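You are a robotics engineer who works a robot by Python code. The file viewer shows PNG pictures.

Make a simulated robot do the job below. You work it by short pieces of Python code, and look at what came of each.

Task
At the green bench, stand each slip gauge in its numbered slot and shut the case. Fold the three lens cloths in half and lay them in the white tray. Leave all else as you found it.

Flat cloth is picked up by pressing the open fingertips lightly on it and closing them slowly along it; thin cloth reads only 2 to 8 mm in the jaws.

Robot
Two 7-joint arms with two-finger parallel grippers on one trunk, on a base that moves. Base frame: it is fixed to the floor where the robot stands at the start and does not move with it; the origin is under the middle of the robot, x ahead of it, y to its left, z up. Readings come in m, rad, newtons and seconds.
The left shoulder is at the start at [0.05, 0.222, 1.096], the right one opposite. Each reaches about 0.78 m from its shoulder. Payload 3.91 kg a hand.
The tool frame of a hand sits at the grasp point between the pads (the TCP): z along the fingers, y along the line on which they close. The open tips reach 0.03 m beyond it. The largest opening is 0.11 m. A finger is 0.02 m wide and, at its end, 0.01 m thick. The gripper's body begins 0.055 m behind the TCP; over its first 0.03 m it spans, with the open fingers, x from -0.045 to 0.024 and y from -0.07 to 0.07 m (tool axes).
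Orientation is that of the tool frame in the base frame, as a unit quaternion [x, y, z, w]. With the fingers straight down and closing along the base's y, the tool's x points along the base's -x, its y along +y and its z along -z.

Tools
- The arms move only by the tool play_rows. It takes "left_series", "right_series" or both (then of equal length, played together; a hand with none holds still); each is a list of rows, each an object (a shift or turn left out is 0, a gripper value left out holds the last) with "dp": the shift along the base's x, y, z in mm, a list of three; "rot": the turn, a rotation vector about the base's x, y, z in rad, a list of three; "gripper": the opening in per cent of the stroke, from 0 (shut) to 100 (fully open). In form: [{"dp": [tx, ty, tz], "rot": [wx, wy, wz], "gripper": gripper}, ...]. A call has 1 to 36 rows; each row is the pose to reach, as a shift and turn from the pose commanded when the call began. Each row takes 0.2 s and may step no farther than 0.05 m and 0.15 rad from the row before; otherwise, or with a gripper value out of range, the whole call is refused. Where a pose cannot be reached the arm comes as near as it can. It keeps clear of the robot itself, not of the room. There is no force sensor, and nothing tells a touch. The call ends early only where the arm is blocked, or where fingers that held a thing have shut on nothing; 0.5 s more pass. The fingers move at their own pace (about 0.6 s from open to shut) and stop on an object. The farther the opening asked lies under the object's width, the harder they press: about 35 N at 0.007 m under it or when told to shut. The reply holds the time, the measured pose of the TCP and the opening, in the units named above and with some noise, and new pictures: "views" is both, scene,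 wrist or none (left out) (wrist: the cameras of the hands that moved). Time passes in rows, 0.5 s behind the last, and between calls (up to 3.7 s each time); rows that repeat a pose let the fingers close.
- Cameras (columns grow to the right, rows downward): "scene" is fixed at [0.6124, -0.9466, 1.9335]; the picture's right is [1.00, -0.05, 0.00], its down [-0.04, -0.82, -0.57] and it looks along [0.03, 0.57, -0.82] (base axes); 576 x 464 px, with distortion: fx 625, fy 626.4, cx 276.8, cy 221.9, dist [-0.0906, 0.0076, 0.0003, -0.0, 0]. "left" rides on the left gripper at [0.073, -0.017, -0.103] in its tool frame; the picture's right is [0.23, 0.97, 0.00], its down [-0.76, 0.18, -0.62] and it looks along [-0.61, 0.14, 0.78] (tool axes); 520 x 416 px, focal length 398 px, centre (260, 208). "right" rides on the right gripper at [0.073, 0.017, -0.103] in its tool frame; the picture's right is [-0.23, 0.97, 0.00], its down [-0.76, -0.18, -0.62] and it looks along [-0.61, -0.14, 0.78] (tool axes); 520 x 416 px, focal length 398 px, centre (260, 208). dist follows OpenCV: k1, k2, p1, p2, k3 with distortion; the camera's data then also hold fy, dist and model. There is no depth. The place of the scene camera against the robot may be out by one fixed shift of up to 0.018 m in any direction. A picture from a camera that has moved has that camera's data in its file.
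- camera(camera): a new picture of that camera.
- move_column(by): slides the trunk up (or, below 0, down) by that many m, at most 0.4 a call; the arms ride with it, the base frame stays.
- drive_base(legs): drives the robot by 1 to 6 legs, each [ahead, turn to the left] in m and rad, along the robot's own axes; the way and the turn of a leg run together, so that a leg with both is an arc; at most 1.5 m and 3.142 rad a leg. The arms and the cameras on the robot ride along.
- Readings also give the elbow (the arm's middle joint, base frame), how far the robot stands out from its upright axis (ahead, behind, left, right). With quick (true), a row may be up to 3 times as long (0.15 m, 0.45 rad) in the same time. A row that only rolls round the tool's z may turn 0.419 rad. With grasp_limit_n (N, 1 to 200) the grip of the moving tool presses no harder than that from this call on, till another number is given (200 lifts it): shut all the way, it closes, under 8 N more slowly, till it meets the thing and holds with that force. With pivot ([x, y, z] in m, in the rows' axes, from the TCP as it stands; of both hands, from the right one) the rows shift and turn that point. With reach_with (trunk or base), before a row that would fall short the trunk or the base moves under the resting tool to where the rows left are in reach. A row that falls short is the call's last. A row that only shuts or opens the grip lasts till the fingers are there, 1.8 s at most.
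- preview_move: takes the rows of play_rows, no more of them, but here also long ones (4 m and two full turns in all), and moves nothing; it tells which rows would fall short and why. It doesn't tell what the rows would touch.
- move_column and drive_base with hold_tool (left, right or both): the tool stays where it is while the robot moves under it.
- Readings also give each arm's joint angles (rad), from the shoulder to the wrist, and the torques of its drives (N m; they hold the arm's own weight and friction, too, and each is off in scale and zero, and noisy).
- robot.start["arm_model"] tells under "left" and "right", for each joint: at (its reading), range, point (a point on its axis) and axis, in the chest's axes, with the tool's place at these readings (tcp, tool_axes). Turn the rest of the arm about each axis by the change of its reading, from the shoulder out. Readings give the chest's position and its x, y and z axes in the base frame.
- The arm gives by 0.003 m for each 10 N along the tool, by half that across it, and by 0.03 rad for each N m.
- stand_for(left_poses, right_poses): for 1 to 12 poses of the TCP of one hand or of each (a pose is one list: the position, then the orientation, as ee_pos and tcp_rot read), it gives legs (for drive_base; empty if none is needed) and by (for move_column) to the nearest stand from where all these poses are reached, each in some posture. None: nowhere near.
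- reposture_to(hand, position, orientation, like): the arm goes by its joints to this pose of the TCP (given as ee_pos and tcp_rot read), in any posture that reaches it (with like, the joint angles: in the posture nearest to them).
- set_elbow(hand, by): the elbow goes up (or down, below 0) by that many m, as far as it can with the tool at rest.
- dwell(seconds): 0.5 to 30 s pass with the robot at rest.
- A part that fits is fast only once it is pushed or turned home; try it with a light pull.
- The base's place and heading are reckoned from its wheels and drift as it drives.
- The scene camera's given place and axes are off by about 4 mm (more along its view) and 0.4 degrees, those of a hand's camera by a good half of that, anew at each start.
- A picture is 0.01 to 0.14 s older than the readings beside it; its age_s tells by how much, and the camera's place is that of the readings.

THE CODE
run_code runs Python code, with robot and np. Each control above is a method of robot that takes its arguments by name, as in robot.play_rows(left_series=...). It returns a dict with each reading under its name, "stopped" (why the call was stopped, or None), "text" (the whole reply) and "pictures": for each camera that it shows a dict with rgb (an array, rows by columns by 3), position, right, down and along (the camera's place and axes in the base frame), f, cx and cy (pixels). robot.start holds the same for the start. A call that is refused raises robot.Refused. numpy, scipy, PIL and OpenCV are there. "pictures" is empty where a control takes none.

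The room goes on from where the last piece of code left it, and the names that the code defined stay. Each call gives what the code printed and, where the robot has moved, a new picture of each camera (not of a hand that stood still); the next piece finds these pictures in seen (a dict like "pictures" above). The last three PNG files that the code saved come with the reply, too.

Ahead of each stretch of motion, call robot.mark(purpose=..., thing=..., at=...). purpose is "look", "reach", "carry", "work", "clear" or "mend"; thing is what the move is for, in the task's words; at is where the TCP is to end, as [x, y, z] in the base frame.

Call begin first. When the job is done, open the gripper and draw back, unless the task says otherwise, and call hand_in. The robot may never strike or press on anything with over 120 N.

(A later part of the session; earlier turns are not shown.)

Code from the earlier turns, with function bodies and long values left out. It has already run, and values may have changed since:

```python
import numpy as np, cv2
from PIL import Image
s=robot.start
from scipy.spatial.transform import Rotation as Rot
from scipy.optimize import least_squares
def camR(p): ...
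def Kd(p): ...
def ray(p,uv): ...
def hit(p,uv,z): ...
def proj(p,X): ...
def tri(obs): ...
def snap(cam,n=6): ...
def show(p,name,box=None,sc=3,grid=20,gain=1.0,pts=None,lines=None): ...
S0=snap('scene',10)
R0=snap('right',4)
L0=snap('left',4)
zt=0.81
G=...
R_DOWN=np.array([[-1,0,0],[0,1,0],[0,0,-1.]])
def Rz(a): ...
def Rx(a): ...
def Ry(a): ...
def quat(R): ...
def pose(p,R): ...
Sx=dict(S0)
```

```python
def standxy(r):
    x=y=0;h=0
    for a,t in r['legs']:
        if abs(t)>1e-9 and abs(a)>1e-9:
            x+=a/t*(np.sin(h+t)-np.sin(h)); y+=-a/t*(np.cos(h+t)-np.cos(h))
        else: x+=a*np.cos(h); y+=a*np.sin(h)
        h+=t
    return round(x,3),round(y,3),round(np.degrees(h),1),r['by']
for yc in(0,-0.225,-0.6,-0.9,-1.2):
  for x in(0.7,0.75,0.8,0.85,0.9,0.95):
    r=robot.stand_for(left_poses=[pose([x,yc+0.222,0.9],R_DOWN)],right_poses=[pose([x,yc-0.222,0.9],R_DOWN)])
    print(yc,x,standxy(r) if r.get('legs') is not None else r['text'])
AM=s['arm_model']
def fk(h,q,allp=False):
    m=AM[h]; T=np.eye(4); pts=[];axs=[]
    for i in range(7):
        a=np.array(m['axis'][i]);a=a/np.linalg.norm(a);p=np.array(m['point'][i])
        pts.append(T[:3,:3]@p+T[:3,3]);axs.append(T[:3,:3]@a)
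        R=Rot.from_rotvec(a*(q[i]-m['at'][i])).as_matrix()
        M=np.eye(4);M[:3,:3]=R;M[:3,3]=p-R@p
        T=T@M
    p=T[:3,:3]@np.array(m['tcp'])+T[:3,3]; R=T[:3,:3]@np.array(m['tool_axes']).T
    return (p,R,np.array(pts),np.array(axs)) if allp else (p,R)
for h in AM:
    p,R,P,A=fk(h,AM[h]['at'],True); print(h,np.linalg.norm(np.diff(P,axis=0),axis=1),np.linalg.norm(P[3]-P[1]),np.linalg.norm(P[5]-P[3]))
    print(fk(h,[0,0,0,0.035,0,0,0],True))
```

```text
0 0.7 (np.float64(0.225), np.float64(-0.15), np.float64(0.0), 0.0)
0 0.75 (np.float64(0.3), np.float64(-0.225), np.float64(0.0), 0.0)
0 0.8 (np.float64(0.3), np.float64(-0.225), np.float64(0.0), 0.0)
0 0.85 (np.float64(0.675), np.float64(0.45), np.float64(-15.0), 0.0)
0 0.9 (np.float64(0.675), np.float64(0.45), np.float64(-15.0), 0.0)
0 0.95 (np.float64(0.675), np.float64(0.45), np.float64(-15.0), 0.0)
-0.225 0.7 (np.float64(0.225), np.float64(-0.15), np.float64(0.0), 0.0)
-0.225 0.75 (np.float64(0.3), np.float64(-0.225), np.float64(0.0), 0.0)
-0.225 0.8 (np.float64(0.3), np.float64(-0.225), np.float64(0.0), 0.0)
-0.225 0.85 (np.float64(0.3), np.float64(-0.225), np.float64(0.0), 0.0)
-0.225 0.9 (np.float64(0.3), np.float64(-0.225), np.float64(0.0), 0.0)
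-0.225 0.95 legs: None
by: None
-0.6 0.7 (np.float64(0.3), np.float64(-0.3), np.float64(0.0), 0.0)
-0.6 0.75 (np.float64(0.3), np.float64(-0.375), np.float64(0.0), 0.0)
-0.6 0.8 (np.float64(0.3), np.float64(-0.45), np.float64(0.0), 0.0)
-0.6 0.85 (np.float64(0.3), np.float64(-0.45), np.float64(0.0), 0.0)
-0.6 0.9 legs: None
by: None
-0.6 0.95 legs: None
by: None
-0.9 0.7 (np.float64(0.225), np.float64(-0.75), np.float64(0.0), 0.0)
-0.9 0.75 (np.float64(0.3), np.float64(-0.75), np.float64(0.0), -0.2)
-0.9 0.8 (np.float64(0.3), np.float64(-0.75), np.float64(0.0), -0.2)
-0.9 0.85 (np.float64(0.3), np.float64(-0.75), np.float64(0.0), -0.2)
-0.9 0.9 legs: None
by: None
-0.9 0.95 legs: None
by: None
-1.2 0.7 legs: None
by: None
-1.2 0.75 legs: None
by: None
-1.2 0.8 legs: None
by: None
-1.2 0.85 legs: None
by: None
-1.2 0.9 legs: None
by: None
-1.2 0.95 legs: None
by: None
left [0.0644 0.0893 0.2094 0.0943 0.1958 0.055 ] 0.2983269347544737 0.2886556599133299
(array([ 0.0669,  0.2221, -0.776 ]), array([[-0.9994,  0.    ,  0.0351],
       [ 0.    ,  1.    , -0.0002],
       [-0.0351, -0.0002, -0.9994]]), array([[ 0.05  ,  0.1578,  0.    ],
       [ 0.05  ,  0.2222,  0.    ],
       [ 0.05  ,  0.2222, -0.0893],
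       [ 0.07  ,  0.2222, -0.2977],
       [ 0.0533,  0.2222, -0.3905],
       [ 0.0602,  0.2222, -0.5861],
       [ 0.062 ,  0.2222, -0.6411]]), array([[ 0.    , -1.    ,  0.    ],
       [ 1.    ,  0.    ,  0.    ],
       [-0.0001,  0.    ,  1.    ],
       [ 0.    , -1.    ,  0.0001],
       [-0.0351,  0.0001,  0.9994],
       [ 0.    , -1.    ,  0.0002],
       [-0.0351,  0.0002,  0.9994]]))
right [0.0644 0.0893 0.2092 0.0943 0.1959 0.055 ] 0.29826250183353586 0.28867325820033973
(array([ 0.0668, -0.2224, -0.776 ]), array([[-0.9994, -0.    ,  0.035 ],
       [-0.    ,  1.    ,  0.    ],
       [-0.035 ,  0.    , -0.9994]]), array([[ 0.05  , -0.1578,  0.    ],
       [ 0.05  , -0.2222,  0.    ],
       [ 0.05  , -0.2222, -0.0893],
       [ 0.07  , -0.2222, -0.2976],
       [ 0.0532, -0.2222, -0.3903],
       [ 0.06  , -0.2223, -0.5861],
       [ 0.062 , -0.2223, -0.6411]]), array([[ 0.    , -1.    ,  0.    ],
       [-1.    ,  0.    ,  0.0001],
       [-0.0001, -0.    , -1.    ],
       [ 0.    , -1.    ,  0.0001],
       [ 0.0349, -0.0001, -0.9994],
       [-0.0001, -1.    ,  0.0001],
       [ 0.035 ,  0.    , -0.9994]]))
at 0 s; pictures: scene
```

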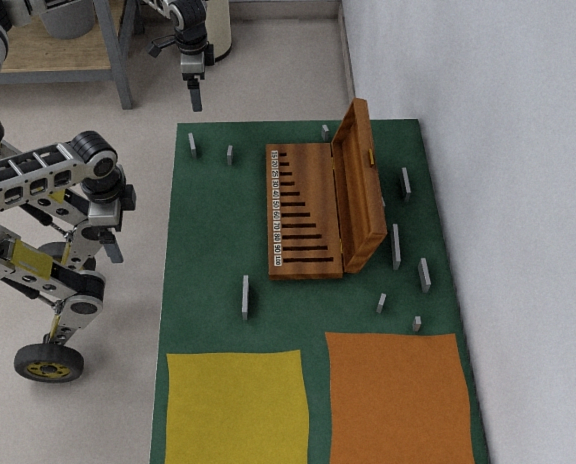

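```python
def adj(p,dp,rv):
    q=dict(p); q['position']=np.array(p['position'])+dp
    R=camR(p)@Rot.from_rotvec(rv).as_matrix().T
    q['right'],q['down'],q['along']=R; return q
def linedist(p,A,B,uv):
    # px distance of uv from the projected 3D line
    n=np.cross(np.array(A)-p['position'],np.array(B)-p['position']); n/=np.linalg.norm(n)
    return ray(p,uv)@n*p['f']
pl=np.array(s['left_ee_pos']);pr=np.array(s['right_ee_pos'])
GL={'a':.05,'b':.025,'c':.02,'d':.07,'e':.09,'f':.06,'h':.015,'i':.08}
def unpack(x):
    return dict(dp=x[0:3],rv=x[3:6],zt=x[6],cx=x[7],cy=x[8],cyaw=x[9],Lx=x[10],Ly=x[11],hc=x[12],ang=x[13],tl=x[14],gap=x[15],tx=x[16],ty=x[17],tyaw=x[18],td=x[19])
def casepts(P):
    Rc=Rz(P['cyaw']);c=np.array([P['cx'],P['cy'],P['zt']]);Lx,Ly,hc=P['Lx'],P['Ly'],P['hc']
    f=lambda v:c+Rc@np.array(v)
    hinge=np.array([Lx/2+P['gap'],0,hc])
    l=lambda v:f(hinge+Ry(P['ang'])@(np.array(v)-np.array([Lx/2+P['gap'],0,0])))
    return np.array([f([-Lx/2,Ly/2,hc]),f([Lx/2,Ly/2,hc]),f([Lx/2,-Ly/2,hc]),f([-Lx/2,-Ly/2,hc]),f([Lx/2,-Ly/2,0]),f([-Lx/2,-Ly/2,0]),
      l([-Lx/2,Ly/2,0]),l([-Lx/2,Ly/2,P['tl']]),l([-Lx/2,-Ly/2,0]),l([-Lx/2,-Ly/2,P['tl']]),l([Lx/2,-Ly/2,0]),l([Lx/2,-Ly/2,P['tl']]),l([Lx/2,Ly/2,0])])
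cuv=np.array([(265.4,143.6),(329.6,142.4),(342.3,272.3),(268.4,274),(341.8,277.3),(268.8,279.5),(353.6,97.2),(365.8,99.7),(371.6,231.6),(386.8,232.8),(344,271.3),(357.2,272.7),(330.8,141.8)])
def res(x):
    P=unpack(x);S=adj(S0,P['dp'],P['rv']);r=[]
    r+=list(P['dp']/0.012)+list(P['rv']/0.005)
    r+=list((proj(S,casepts(P))-cuv).ravel()/0.4)
    r+=list((proj(S,[pl+[-.01,-.064,-.03],pl+[.01,-.064,-.03],pr+[-.01,-.064,-.03],pr+[.01,-.064,-.03]])-[(192.9,111.3),(201.9,111),(111.7,262.6),(123,262.2)]).ravel()/0.7)
    for k,L in GL.items():
        Q=hit(S,G[k],P['zt']+.035); r.append((np.linalg.norm(Q[0]-Q[1])-L)/0.001)
    c=np.array([P['tx'],P['ty'],P['zt']]);Rt=Rz(P['tyaw'])
    r+=list((proj(S,[c,c+Rt@[P['td'],0,0]])-[(177,123),(417.5,118.7)]).ravel()/0.4)
    r+=list(linedist(S,c,c+Rt@[0,1,0],[(160.3,320),(150,463)])/0.6)
    r+=list(linedist(R0,c,c+Rt@[0,1,0],[(0,167),(260,118),(519,69)])/2.5)
    r+=list(linedist(L0,c,c+Rt@[1,0,0],[(259,0),(201.5,254)])/2.5)
    r+=list((proj(R0,hit(S,(166.2,353.3),P['zt']+.001))-(73.3,173.8))/2.5)
    return np.array(r)
x0=np.array([.016,0,0,0,0,0,.81,.72,-.14,-1.2,.15,.35,.022,100,.028,.002,.433,.136,-1.2,.6])
f=least_squares(res,x0);PS=unpack(f.x);print(PS,f.cost); print(np.sqrt(np.diag(np.linalg.inv(f.jac.T@f.jac))))
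print(res(f.x).round(1))
SC=adj(S0,PS['dp'],PS['rv']);zt=PS['zt']
print(casepts(PS))
for k,v in G.items():
    P=hit(SC,v,zt+0.035); d=P[0]-P[1]
    print(k,P.mean(0),'len',round(np.linalg.norm(d),4),'yaw',round(np.degrees(np.arctan2(d[1],d[0])),1))
print('hidden',hit(SC,[(384.7,205.5)],zt+0.035))
print('skirting floor',hit(L0,[(232,145),(400,180),(519,203)],0),'top',hit(L0,[(227,163),(388,198),(519,226)],0.08))
print('scene skirting',hit(SC,[(338,20),(348,95)],0))
for u in[(450,64),(454,2),(2,146)]:
    v=ray(R0,u)[0];o=R0['position']
    print([ (o+v*(x-o[0])/v[0]).round(3) for x in(0.45,0.48,0.52)])
show(SC,'a.png',(360,240,440,340),12,10,gain=1.4)
show(SC,'b.png',(180,120,260,180),12,10,gain=1.4)
```

```text
{'dp': array([ 0.011 ,  0.0101, -0.0007]), 'rv': array([-0.0042, -0.0012, -0.0036]), 'zt': np.float64(0.819577110634166), 'cx': np.float64(0.71854130483211), 'cy': np.float64(-0.14445225285761928), 'cyaw': np.float64(-1.3467600018269745), 'Lx': np.float64(0.14829208474928995), 'Ly': np.float64(0.34425800759321634), 'hc': np.float64(0.022553151973581854), 'ang': np.float64(104.99328183932735), 'tl': np.float64(0.028872944332590182), 'gap': np.float64(0.0021740559580437787), 'tx': np.float64(0.43627497873978754), 'ty': np.float64(0.1270534371954914), 'tyaw': np.float64(-1.2858563260687295), 'td': np.float64(0.5884914543276196)} 12.317238711336019
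[0.0039 0.0029 0.0054 0.0032 0.0026 0.0026 0.0014 0.0013 0.0015 0.1804 0.0009 0.0013 0.0014 0.3062 0.0006 0.0005 0.0013 0.0011 0.1645 0.0023]
[ 0.9  0.8 -0.1 -0.8 -0.2 -0.7  0.5  0.8 -0.3  0.7  0.3 -0.9  0.5 -0.7 -0.9  0.5 -0.2 -0.6 -0.6 -0.8  0.3 -1.2  1.  -0.5 -0.5  1.3 -0.3  0.2  0.3  0.5 -0.2
  0.6  0.1  0.3 -0.1  0.2  0.2 -0.5 -0.2 -0.6 -1.6 -0.1 -0.5 -0.9 -1.6 -0.4  0.2 -0.9 -0.1  0.8  0.   0.1 -0.3  0.4 -0.5 -0.2  0.1  0.9  0.1 -0.7 -0.3]
[[ 0.6485  0.0294  0.8421]
 [ 0.7967  0.0259  0.8421]
 [ 0.7886 -0.3183  0.8421]
 [ 0.6404 -0.3148  0.8421]
 [ 0.7886 -0.3183  0.8196]
 [ 0.6404 -0.3148  0.8196]
 [ 0.8378  0.0249  0.9875]
 [ 0.8657  0.0243  0.98  ]
 [ 0.8297 -0.3192  0.9875]
 [ 0.8576 -0.3199  0.98  ]
 [ 0.7914 -0.3183  0.8442]
 [ 0.8192 -0.319   0.8368]
 [ 0.7994  0.0258  0.8442]]
a [0.4777 0.0384 0.8546] len 0.0484 yaw 100.7
b [0.5652 0.0068 0.8546] len 0.0249 yaw 83.3
c [0.7893 0.0624 0.8546] len 0.0195 yaw 100.5
d [ 0.9523 -0.1     0.8546] len 0.0691 yaw 89.3
e [ 0.9054 -0.2597  0.8546] len 0.0884 yaw 85.5
f [ 0.9531 -0.331   0.8546] len 0.0596 yaw 90.2
g [ 0.8567 -0.3884  0.8546] len 0.025 yaw 65.1
h [ 0.9191 -0.4367  0.8546] len 0.0152 yaw 86.5
i [ 0.5924 -0.3615  0.8546] len 0.0791 yaw 86.8
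hidden [[ 0.8951 -0.168   0.8546]]
skirting floor [[1.0254 0.1709 0.    ]
 [1.0283 0.7186 0.    ]
 [1.0238 1.1487 0.    ]] top [[1.0405 0.1636 0.08  ]
 [1.0524 0.6664 0.08  ]
 [1.0616 1.1291 0.08  ]]
scene skirting [[1.053  1.5611 0.    ]
 [1.0397 1.0418 0.    ]]
[array([ 0.45 , -0.131,  0.743]), array([ 0.48 , -0.104,  0.674]), array([ 0.52 , -0.069,  0.583])]
[array([ 0.45 , -0.063,  0.567]), array([ 0.48 , -0.024,  0.465]), array([0.52 , 0.029, 0.329])]
[array([ 0.45 , -0.61 ,  0.699]), array([ 0.48 , -0.675,  0.622]), array([ 0.52 , -0.762,  0.52 ])]
at 0 s; pictures: a.png, b.png
```

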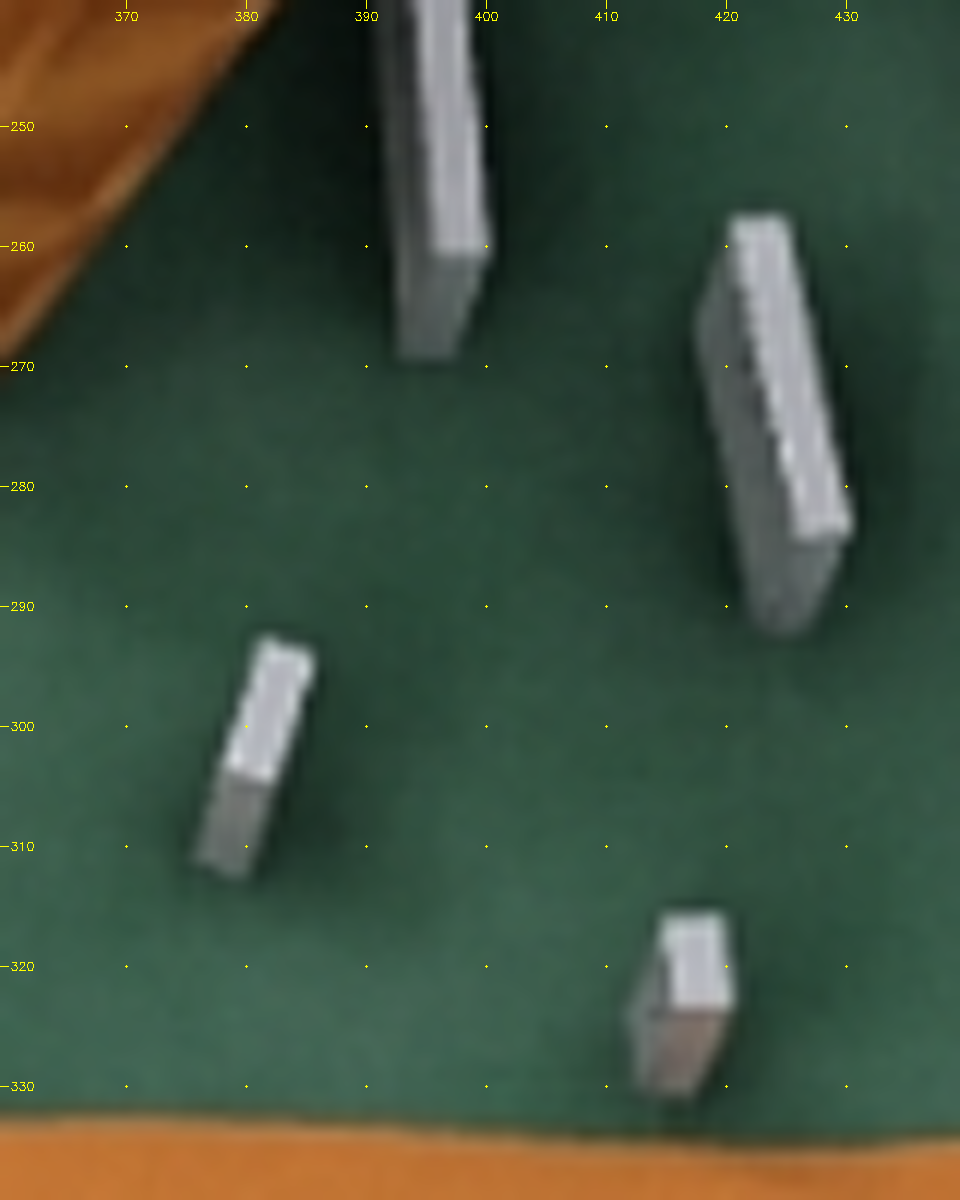

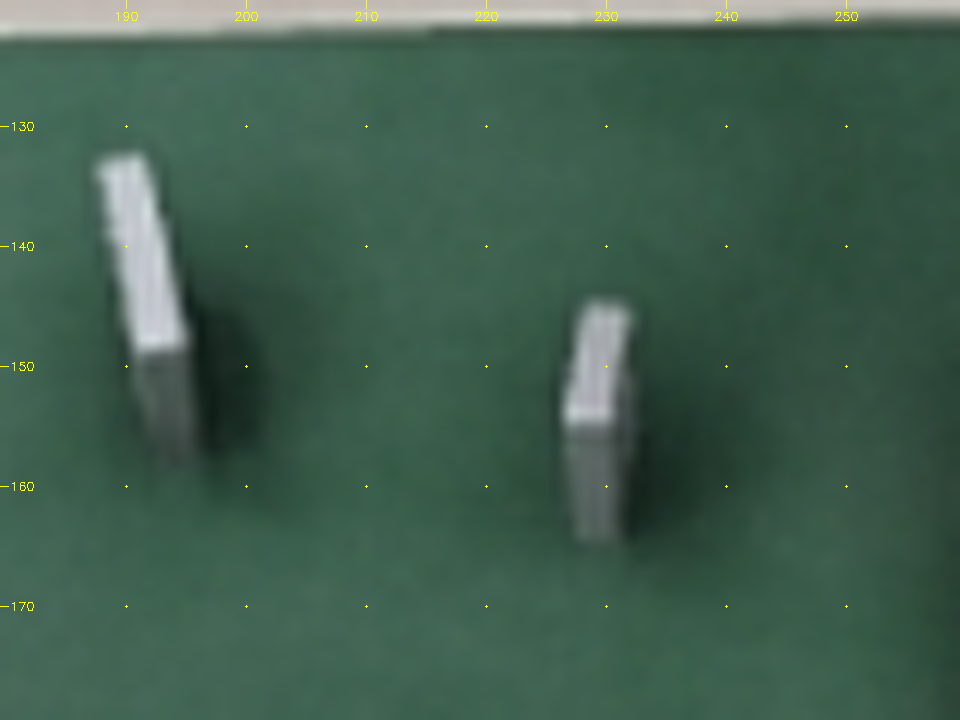

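```python
def probe(x,y,h,dz=0.0,rr=0.545):
    out={}
    for hand,sg in(('left',1),('right',-1)):
        ps=[]
        for az,el in((0,0),(sg*60,0),(-sg*15,0),(sg*100,0),(sg*20,-45),(sg*20,35)):
            d=Rz(az)@Ry(-el)@np.array([1,0,0.])
            w=np.array([0.05,sg*0.222,1.096+dz])+rr*d
            R=Rz(az)@Ry(-el)@Ry(-60)@R_DOWN
            p=w+R[:,2]*0.19
            ps.append(pose(Rz(h)@p+[x,y,0],Rz(h)@R))
        out[hand+'_poses']=ps
    r=robot.stand_for(**out)
    return tuple(map(float,standxy(r))) if r.get('legs') is not None else None
for x,y,h,dz in[(0.15,-0.3,0,0),(0.225,-0.375,-30,0),(0.3,-0.375,0,0),(0.3,-0.375,-15,0),(0.3,-0.375,-30,0),(0.3,-0.3,-30,0),(0.3,-0.375,-45,0),(0.3,-0.375,-30,0.14),(0.3,-0.375,-15,0.14),(0.3,-0.375,0,0.14),(0.3,-0.375,-30,-0.2),(0.375,-0.375,0,0),(0.375,-0.375,0,0.14),(0.375,-0.375,0,-0.2),(0.3,-0.6,0,0),(0.3,-0.675,0,0),(0.3,-0.75,0,0),(0.3,-0.75,0,0.14)]:
    print((x,y,h,dz),probe(x,y,h,dz))
```

```text
(0.15, -0.3, 0, 0) (0.15, -0.3, 0.0, 0.0)
(0.225, -0.375, -30, 0) (0.225, -0.375, -30.0, 0.0)
(0.3, -0.375, 0, 0) (0.3, -0.375, 0.0, 0.0)
(0.3, -0.375, -15, 0) None
(0.3, -0.375, -30, 0) None
(0.3, -0.3, -30, 0) None
(0.3, -0.375, -45, 0) None
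(0.3, -0.375, -30, 0.14) None
(0.3, -0.375, -15, 0.14) None
(0.3, -0.375, 0, 0.14) None
(0.3, -0.375, -30, -0.2) (0.3, -0.375, -30.0, -0.2)
(0.375, -0.375, 0, 0) None
(0.375, -0.375, 0, 0.14) None
(0.375, -0.375, 0, -0.2) None
(0.3, -0.6, 0, 0) None
(0.3, -0.675, 0, 0) None
(0.3, -0.75, 0, 0) None
(0.3, -0.75, 0, 0.14) None
at 0 s; pictures: scene
```

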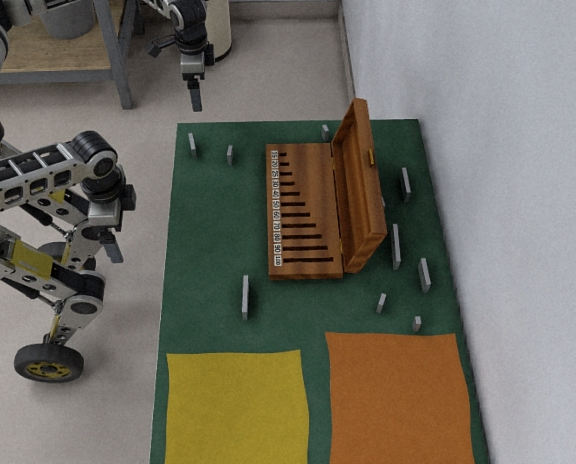

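```python
for a in[(0.225,-0.3,-45,0),(0.225,-0.3,-60,0),(0.225,-0.225,-45,0),(0.225,-0.3,-45,0.14),(0.225,-0.3,-75,0),(0.225,-0.3,-90,0)]: print(a,probe(*a))
def ik(h,p,R,q0,elbow_w=None,it=80):
    # p,R in chest axes; minimal-change damped IK with limits
    lo,hi=np.array(AM[h]['range']).T; q=np.array(q0,float)
    for k in range(it):
        pp,RR,P,A=fk(h,q,True)
        e=np.r_[p-pp,0.3*Rot.from_matrix(R@RR.T).as_rotvec()]
        if np.linalg.norm(e)<1e-5: break
        J=np.vstack([np.cross(A,pp-P).T,0.3*A.T])
        w=np.ones(7)
        for _ in range(3):
            Jw=J*w; dq=w*(Jw.T@np.linalg.solve(Jw@Jw.T+1e-4*np.eye(6),e))
            bad=((q+dq*1e-2<lo+0.01)&(dq<0))|((q+dq*1e-2>hi-0.01)&(dq>0))
            if not bad.any():break
            w[bad]=0
        m=np.abs(dq).max()
        if m>0.3:dq*=0.3/m
        q=np.clip(q+dq,lo+0.005,hi-0.005)
    return q,np.linalg.norm(e)
def sols(h,p,R,base,n=25,seed=0):
    x,y,hd,zc=base; Rb=Rz(hd); o=np.array([x,y,zc]); lo,hi=np.array(AM[h]['range']).T
    rng=np.random.default_rng(seed); out=[]
    for i in range(n):
        q0=lo+(hi-lo)*(0.15+0.7*rng.random(7)); q0[5]=-abs(q0[5]); q0[4]*=0.5
        q,e=ik(h,Rb.T@(np.array(p)-o),Rb.T@R,q0,it=40)
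        if e<1e-3:
            P=fk(h,q,True)[2]; out.append((q,Rb@P[3]+o,np.minimum(q-lo,hi-q).min()))
    return out
base=(0.225,-0.27,-50,1.096)
T={'g':([.857,-.388,.868],Rz(65)@R_DOWN),'g2':([.857,-.388,.868],Rz(-115)@R_DOWN),'h':([.919,-.437,.868],Rz(86)@R_DOWN),'h2':([.919,-.437,.868],Rz(-94)@R_DOWN),
'f':([.953,-.331,.868],Ry(-5)@Rz(90)@R_DOWN),'d':([.952,-.1,.868],Ry(-5)@Rz(-90)@R_DOWN),'e':([.91,-.26,.868],Ry(7)@Rz(175)@R_DOWN),'hid':([.897,0,.868],Ry(12)@Rz(180)@R_DOWN),
'a':([.478,.038,.868],Rz(100)@R_DOWN),'b':([.565,.007,.868],Rz(83)@R_DOWN),'i':([.592,-.36,.868],Rz(87)@R_DOWN),'i2':([.592,-.36,.868],Rz(-93)@R_DOWN),'c':([.789,.062,.868],Rz(100)@R_DOWN),
's15':([.685,0,.872],R_DOWN),'s100':([.725,-.285,.872],R_DOWN),'s90L':([.72,-.26,.872],Rz(90)@Ry(7)@R_DOWN),'s90L2':([.72,-.26,.872],Rz(-90)@Ry(7)@R_DOWN)}
for k,(p,R) in T.items():
    o=sols('left',p,R,base,14)
    o=[a for a in o if a[0][5]<0]
    if not o: print(k,'none');continue
    b=max(o,key=lambda a:a[2]); ez=[a[1][2] for a in o]
    print(k,len(o),'elbow z %.2f..%.2f'%(min(ez),max(ez)),'best',b[0].round(2),b[1].round(2),round(b[2],2))
```

```text
(0.225, -0.3, -45, 0) None
(0.225, -0.3, -60, 0) None
(0.225, -0.225, -45, 0) None
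(0.225, -0.3, -45, 0.14) None
(0.225, -0.3, -75, 0) None
(0.225, -0.3, -90, 0) (0.225, -0.3, -90.0, 0.0)
g 6 elbow z 1.00..1.16 best [ 1.1   0.98 -0.96  1.33  1.27 -1.71  2.26] [ 0.72 -0.14  1.02] 0.3
g2 7 elbow z 0.95..1.16 best [ 1.47  1.05 -1.55  1.33  1.54 -1.5  -0.85] [ 0.72 -0.13  1.08] 0.51
h 2 elbow z 1.05..1.08 best [ 1.54  0.02  1.68  0.71 -1.63 -1.47  1.64] [ 0.64 -0.38  1.08] 0.42
h2 8 elbow z 0.99..1.10 best [ 1.45  0.71 -1.44  0.71  1.47 -1.54 -0.78] [ 0.72 -0.23  1.07] 0.47
f 4 elbow z 0.98..1.16 best [ 1.56  0.08  1.7   0.97 -1.62 -1.37  1.39] [ 0.65 -0.36  1.09] 0.49
d 10 elbow z 0.94..1.10 best [ 1.59  1.56 -1.73  1.15  1.59 -1.36 -1.11] [0.67 0.01 1.09] 0.64
e 9 elbow z 0.98..1.09 best [ 1.57  1.24 -1.71  1.13  1.72 -1.53 -2.48] [ 0.71 -0.08  1.09] 0.48
hid 9 elbow z 1.01..1.19 best [ 1.49  0.71  1.68  0.97 -1.71 -1.64  2.34] [ 0.72 -0.19  1.08] 0.37
a none
b 6 elbow z 0.96..1.32 best [ 1.02  0.46  1.84  2.5  -1.26 -1.96 -0.64] [ 0.68 -0.24  0.96] 0.02
i 3 elbow z 1.24..1.28 best [-0.76  2.35  0.46  2.37  1.67 -0.88 -2.66] [ 0.69 -0.16  1.24] 0.14
i2 7 elbow z 0.95..1.28 best [-0.82  2.28  0.54  2.37  1.63 -0.96  0.49] [ 0.7  -0.15  1.22] 0.14
c 7 elbow z 0.95..1.18 best [ 2.    0.69  1.76  1.64 -1.91 -1.1   0.4 ] [ 0.71 -0.19  1.18] 0.8
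s15 10 elbow z 0.95..1.32 best [ 1.66  0.4   1.71  2.17 -1.54 -1.38 -1.7 ] [ 0.7  -0.28  1.12] 0.34
s100 5 elbow z 1.03..1.22 best [-0.37  1.89  0.07  2.11  1.68 -1.15  1.47] [ 0.68 -0.03  1.18] 0.4
s90L 6 elbow z 0.97..1.27 best [ 2.22 -0.14  2.29  2.19 -1.78 -0.85  0.69] [ 0.56 -0.37  1.27] 0.27
s90L2 6 elbow z 0.99..1.21 best [-0.36  1.83  0.09  2.14  1.62 -1.32 -0.08] [ 0.68 -0.02  1.16] 0.38
at 0 s; pictures: scene
```

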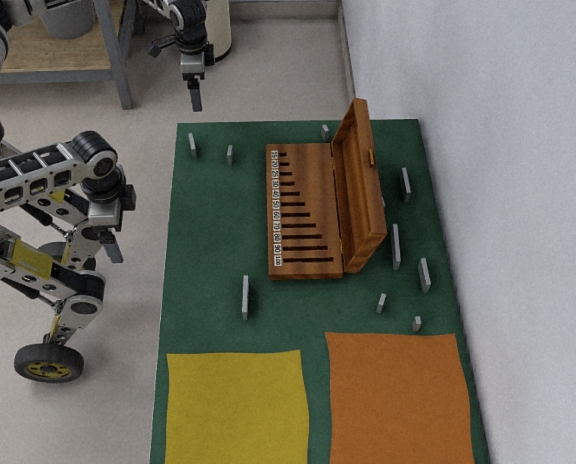

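```python
ST={}
def upd(r):
    for k,v in r.items():
        if k not in('pictures','text'): ST[k]=v
    return r
upd(s)
def cur(h): return np.array(ST[h+'_ee_pos'],float),Rot.from_quat(ST[h+'_tcp_rot']).as_matrix()
def brief(r=None):
    print('t',ST.get('clock'),'stopped',ST.get('stopped'),'base',ST['robot x, y, heading'],'chest',ST['chest position'])
    for h in('left','right'):
        p,R=cur(h); print(' ',h,p,'eul',Rot.from_matrix(R@R_DOWN.T).as_euler('zyx',degrees=True).round(2),'w',ST[h+'_width'],'q',ST[h+'_joint angles'],'elb',ST[h+'_elbow'])
robot.mark(purpose='reach',thing='slip gauges',at=[0.707,-0.148,0.9475])
r=upd(robot.drive_base(legs=[[0,-0.927],[0.35,0]]))
print(r['text'])
```

```text
clock: 4.9
left_ee_pos: [0.6249, -0.5887, 0.9475]
left_tcp_rot: [0.438, 0.899, 0.001, 0.0]
left_width: 0.1099
left_joint angles: [1.578, 0.525, -1.443, 1.485, 1.564, -1.703, 0.962]
left_joint torques: [13.62, 0.77, 6.01, 0.25, 0.02, 0.0, 0.01]
left_elbow: [0.689, -0.31, 1.1]
right_ee_pos: [0.2155, -0.7433, 0.9983]
right_tcp_rot: [0.438, 0.899, 0.0, 0.0]
right_width: 0.1099
right_joint angles: [-0.396, 2.257, 0.438, 2.058, -1.021, 1.251, -2.461]
right_joint torques: [7.79, 5.8, 4.61, -3.63, -0.01, 0.01, 0.05]
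right_elbow: [-0.05, -0.665, 1.269]
trunk travel left (down, up): [-0.338, 0.145]
robot x, y, heading: [0.2147, -0.2764, -0.908]
stands out: [0.54, 0.29, 0.42, 0.52]
chest position: [0.2145, -0.278, 1.0957]
chest axes: [[0.6157, -0.788, -0.0002], [0.788, 0.6157, 0.0], [0.0001, -0.0002, 1.0]]
at 5 s; pictures: scene, right, left
```

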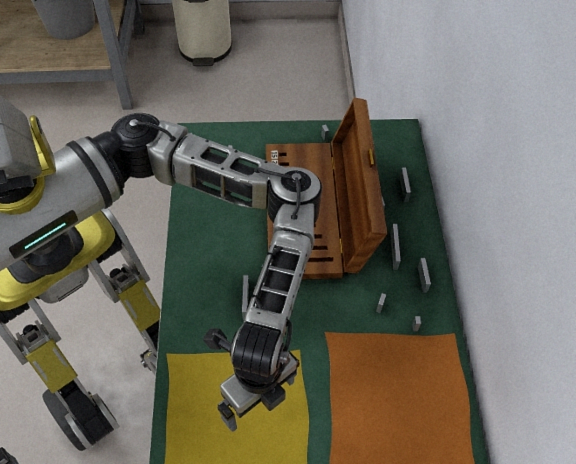

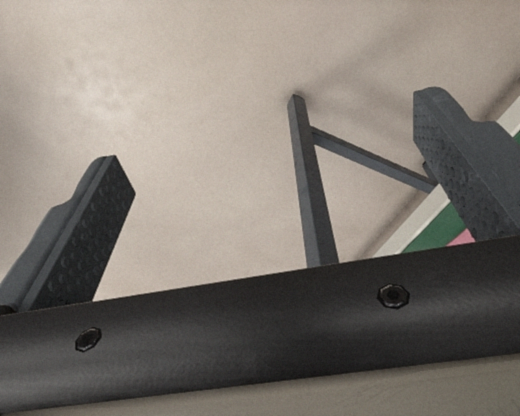

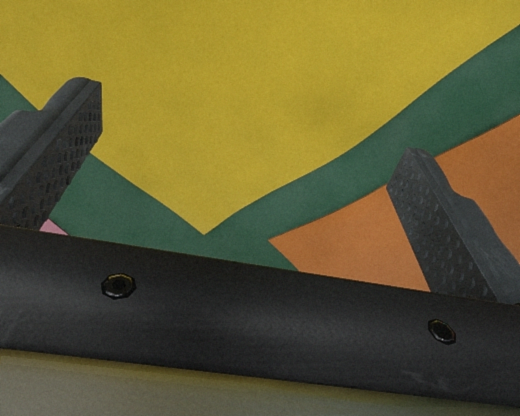

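```python
S1=snap('scene',4);L1=snap('left',4);R1=snap('right',4)
S1=adj(S1,PS['dp'],PS['rv'])
def handlines(p,R,w=0.11):
    L=[]
    def box(x0,x1,y0,y1,z0,z1):
        c=np.array([[x,y,z] for x in(x0,x1) for y in(y0,y1) for z in(z0,z1)])@R.T+p
        for i in range(8):
            for b in(1,2,4):
                if not i&b: L.append((c[i],c[i|b]))
    box(-.01,.01,w/2,w/2+.01,-.03,.03);box(-.01,.01,-w/2-.01,-w/2,-.03,.03);box(-.024,.024,-.07,.07,-.085,-.055)
    return L
def pl2(cam,L): return [(proj(cam,a),proj(cam,b)) for a,b in L]
show(S1,'a.png',(190,310,330,450),8,20,gain=1.3,lines=pl2(S1,handlines(*cur('left'))))
show(S1,'b.png',(0,100,200,460),3,20,gain=1.3)
print(hit(L1,[(204,234),(268,239),(52,219),(69,234)],0.818)); print(hit(R1,[(466,229),(448,245)],0.818),hit(R1,[(297,98)],0))
for z in(.7,.8,.9): print(hit(S1,[(114,240)],z))
```

```text
[[ 0.7039 -0.7077  0.818 ]
 [ 0.7397 -0.6718  0.818 ]
 [ 0.62   -0.7869  0.818 ]
 [ 0.6372 -0.7902  0.818 ]]
[[ 0.4664 -0.8201  0.818 ]
 [ 0.4653 -0.8437  0.818 ]] [[ 0.4792 -1.0544  0.    ]]
[[ 0.2825 -0.1254  0.7   ]]
[[ 0.3101 -0.1912  0.8   ]]
[[ 0.3378 -0.257   0.9   ]]
at 5 s; pictures: a.png, b.png
```

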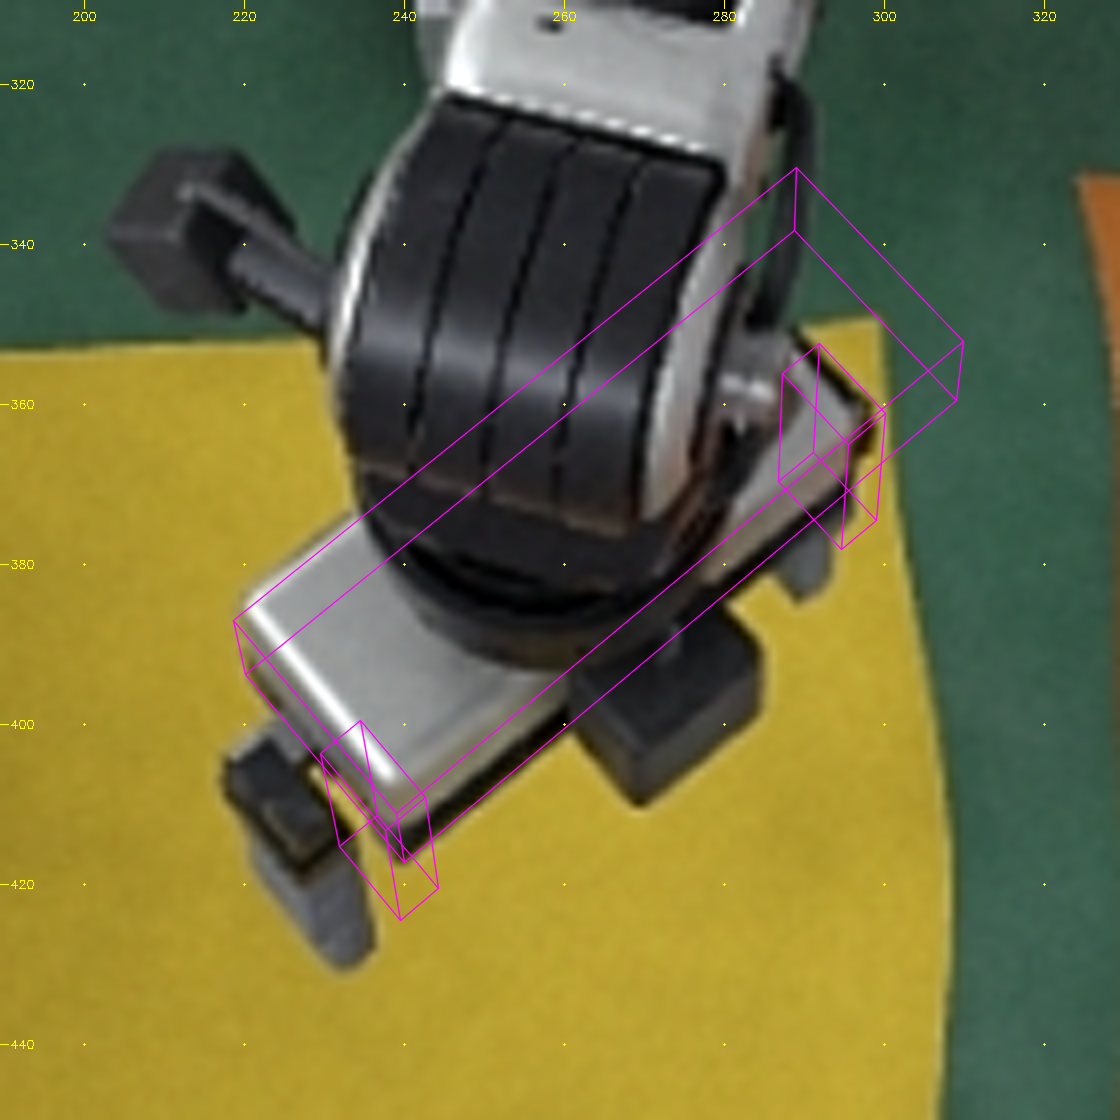

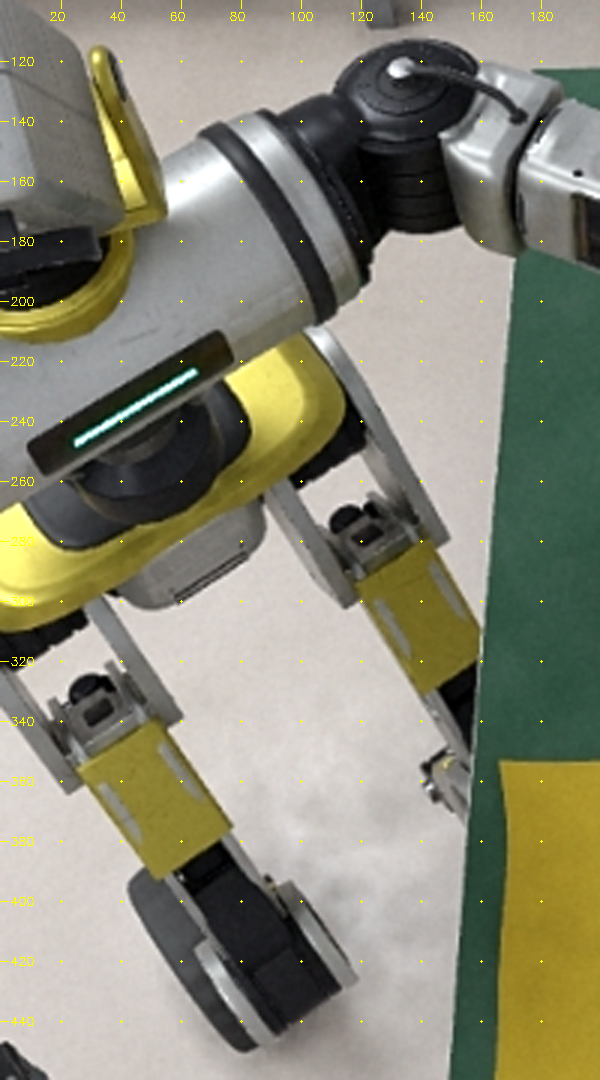

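```python
r=upd(robot.drive_base(legs=[[0,0.927]]))
brief()
S2=adj(snap('scene',6),PS['dp'],PS['rv']);L2=snap('left',6);R2=snap('right',4)
show(L2,'a.png',(0,0,520,320),3,20,gain=1.2)
show(S2,'b.png',(140,80,460,464),3,20,gain=1.3,lines=pl2(S2,handlines(*cur('left'))+handlines(*cur('right'))))
```

```text
t 7.7 stopped None base [0.2135, -0.2756, -0.012] chest [0.2145, -0.2781, 1.0957]
  left [ 0.7132 -0.1522  0.9475] eul [-0.57  0.   -0.  ] w 0.1099 q [1.576, 0.527, -1.442, 1.489, 1.564, -1.703, 0.963] elb [0.536, 0.073, 1.1]
  right [ 0.5781 -0.5682  0.9982] eul [-0.57  0.   -0.  ] w 0.1099 q [-0.396, 2.257, 0.438, 2.058, -1.021, 1.251, -2.461] elb [0.351, -0.727, 1.269]
at 8 s; pictures: scene, right, left, a.png, b.png
```

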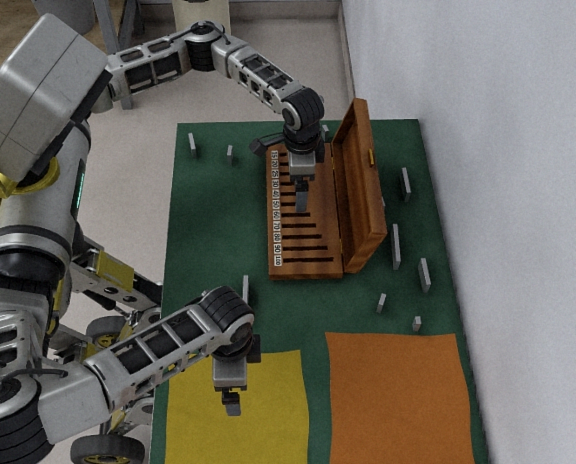

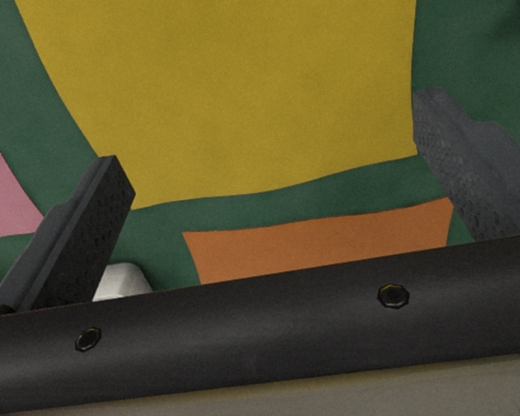

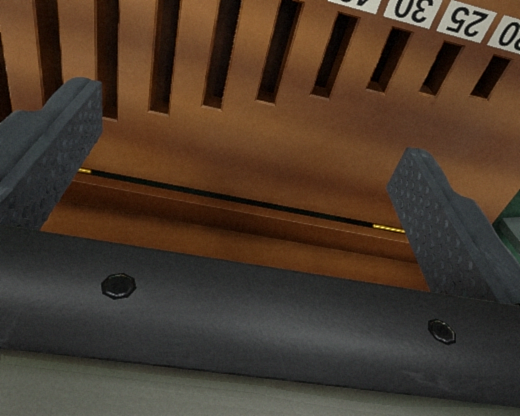

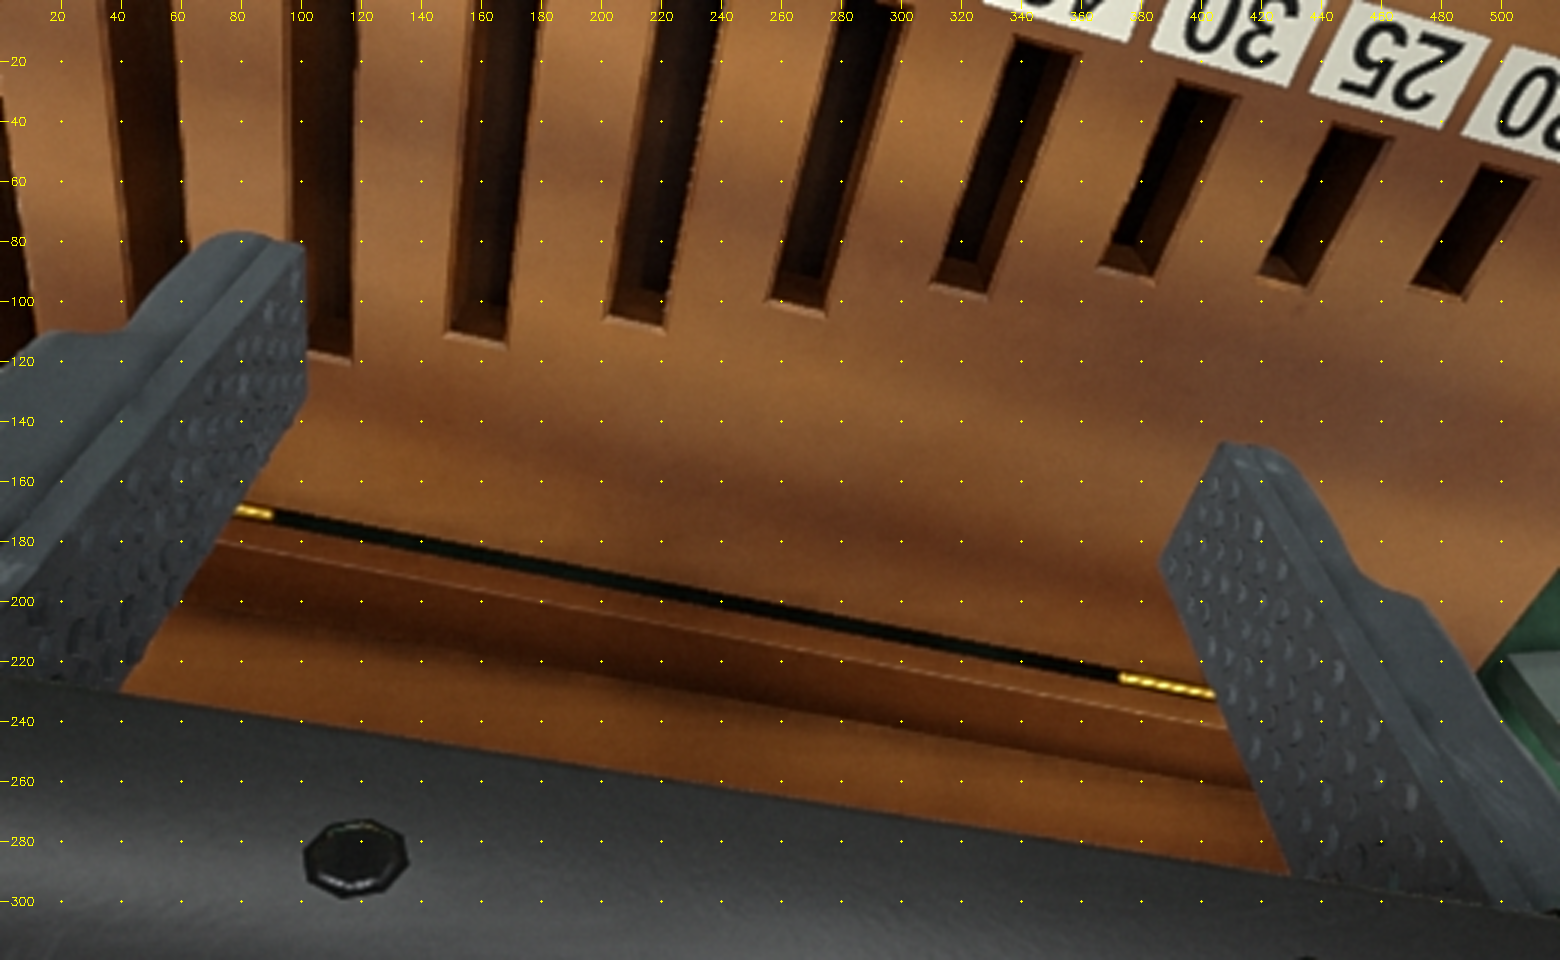

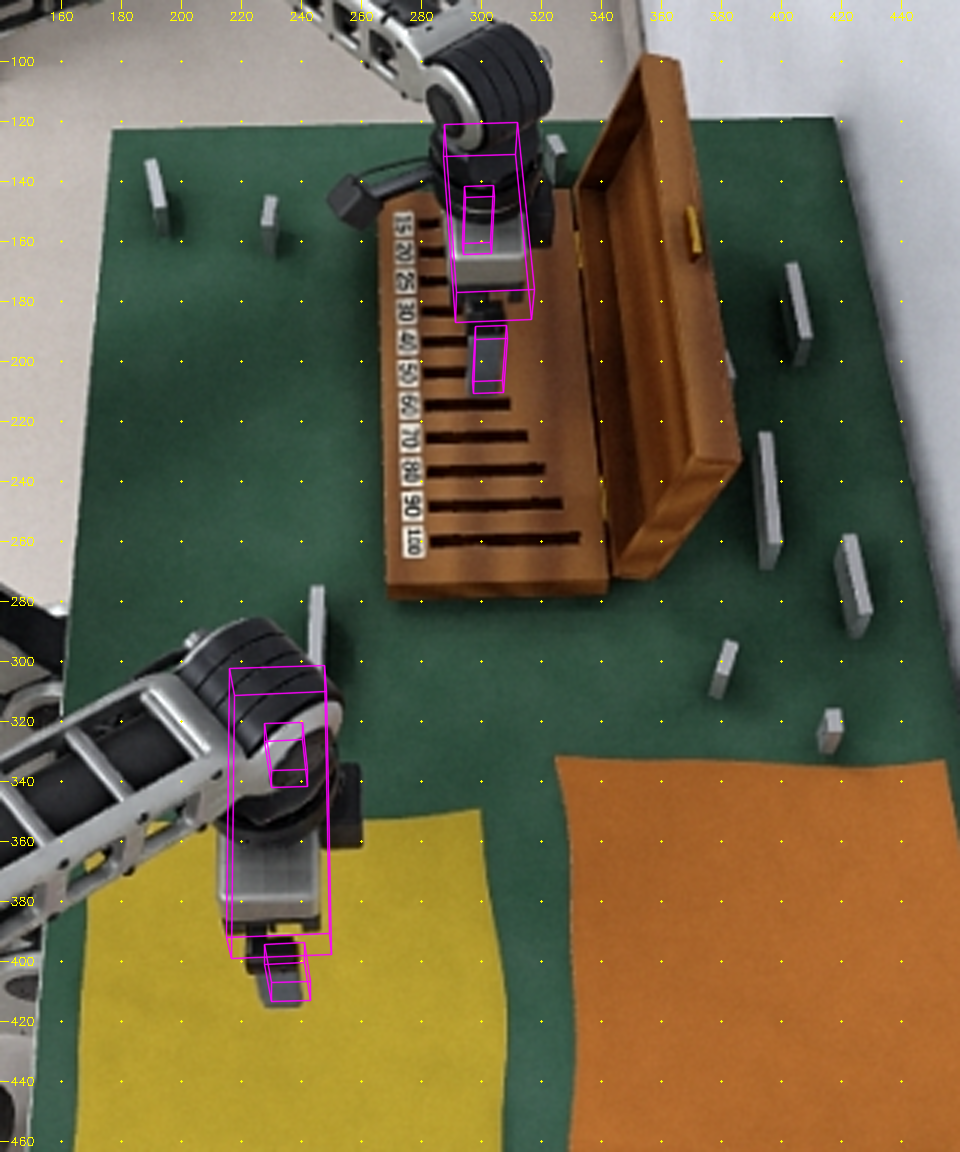

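```python
def rect(p,x0,x1,y0,y1,z,res=0.0002,name=None,gain=1.0,grid=0.01,T=None):
    # top view: picture up = +x, picture left = +y
    xs=np.arange(x1,x0,-res);ys=np.arange(y1,y0,-res)
    X,Y=np.meshgrid(xs,ys,indexing='ij'); P=np.c_[X.ravel(),Y.ravel(),np.full(X.size,z)]
    if T is not None: P=P@T[:3,:3].T+T[:3,3]
    uv=proj(p,P).reshape(X.shape+(2,)).astype(np.float32)
    im=cv2.remap(p['rgb'].astype(np.float32),uv[...,0],uv[...,1],cv2.INTER_CUBIC)
    if name:
        c=np.ascontiguousarray(np.clip(im*gain,0,255).astype(np.uint8))
        if grid:
            for x in np.arange(np.ceil(x0/grid)*grid,x1,grid):
                a=int(round((x1-x)/res)); cv2.putText(c,'%.3f'%x,(2,a+4),0,0.4,(0,255,255),1)
                for y in np.arange(np.ceil(y0/grid)*grid,y1,grid): cv2.circle(c,(int(round((y1-y)/res)),a),1,(0,255,255),-1)
            for i,y in enumerate(np.arange(np.ceil(y0/grid)*grid,y1,grid)):
                cv2.putText(c,'%.3f'%y,(int(round((y1-y)/res))-22,12+12*(i%2)),0,0.4,(0,255,255),1)
        Image.fromarray(c).save(name)
    return im,xs,ys
im,xs,ys=rect(L2,0.66,0.81,-0.28,0.0,0.841,0.0002,'a.png',1.3)
show(L2,'b.png',(245,0,405,115),10,10,gain=1.6)
g=im.mean(2)
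for xa,xb in((0.685,0.69),(0.71,0.715)):
    pr_=g[(xs>xa)&(xs<xb)].mean(0); d=np.gradient(cv2.GaussianBlur(pr_[None],(0,0),1.0)[0])
    pk=[i for i in range(2,len(d)-2) if abs(d[i])>1.2 and abs(d[i])>=abs(d[i-1]) and abs(d[i])>abs(d[i+1])]
    print([(round(float(ys[i])*1000,1),round(float(d[i]),1)) for i in pk])
```

```text
[(-14.8, 3.7), (-16.8, 3.5), (-25.0, -2.2), (-26.8, -8.9), (-37.0, 11.9), (-53.2, -1.8), (-55.0, -9.6), (-65.2, 12.5), (-81.8, -3.5), (-83.2, -9.5), (-89.0, -1.4), (-93.6, 11.5), (-110.0, -2.1), (-111.6, -12.8), (-115.4, -2.4), (-121.6, 12.3), (-138.6, -5.3), (-139.8, -11.8), (-141.8, -4.1), (-150.0, 10.2), (-151.0, 9.2), (-167.0, -3.5), (-168.2, -16.1), (-178.2, 13.8), (-179.4, 4.3), (-195.6, -4.7), (-196.6, -4.9)]
[(-82.8, 1.5), (-110.6, -1.7), (-112.0, -8.9), (-116.0, -2.1), (-122.2, 10.8), (-140.4, -9.2), (-142.4, -3.5), (-150.6, 7.2), (-151.4, 5.5), (-167.4, -3.6), (-168.8, -10.1), (-178.8, 6.9), (-179.8, 3.7), (-197.0, -11.5), (-204.6, 1.3), (-207.2, 6.9), (-208.4, 5.5), (-225.4, -13.5), (-235.4, 8.9), (-237.0, 7.3), (-253.6, -12.8), (-263.8, 8.0), (-265.4, 6.6)]
at 8 s; pictures: a.png, b.png
```

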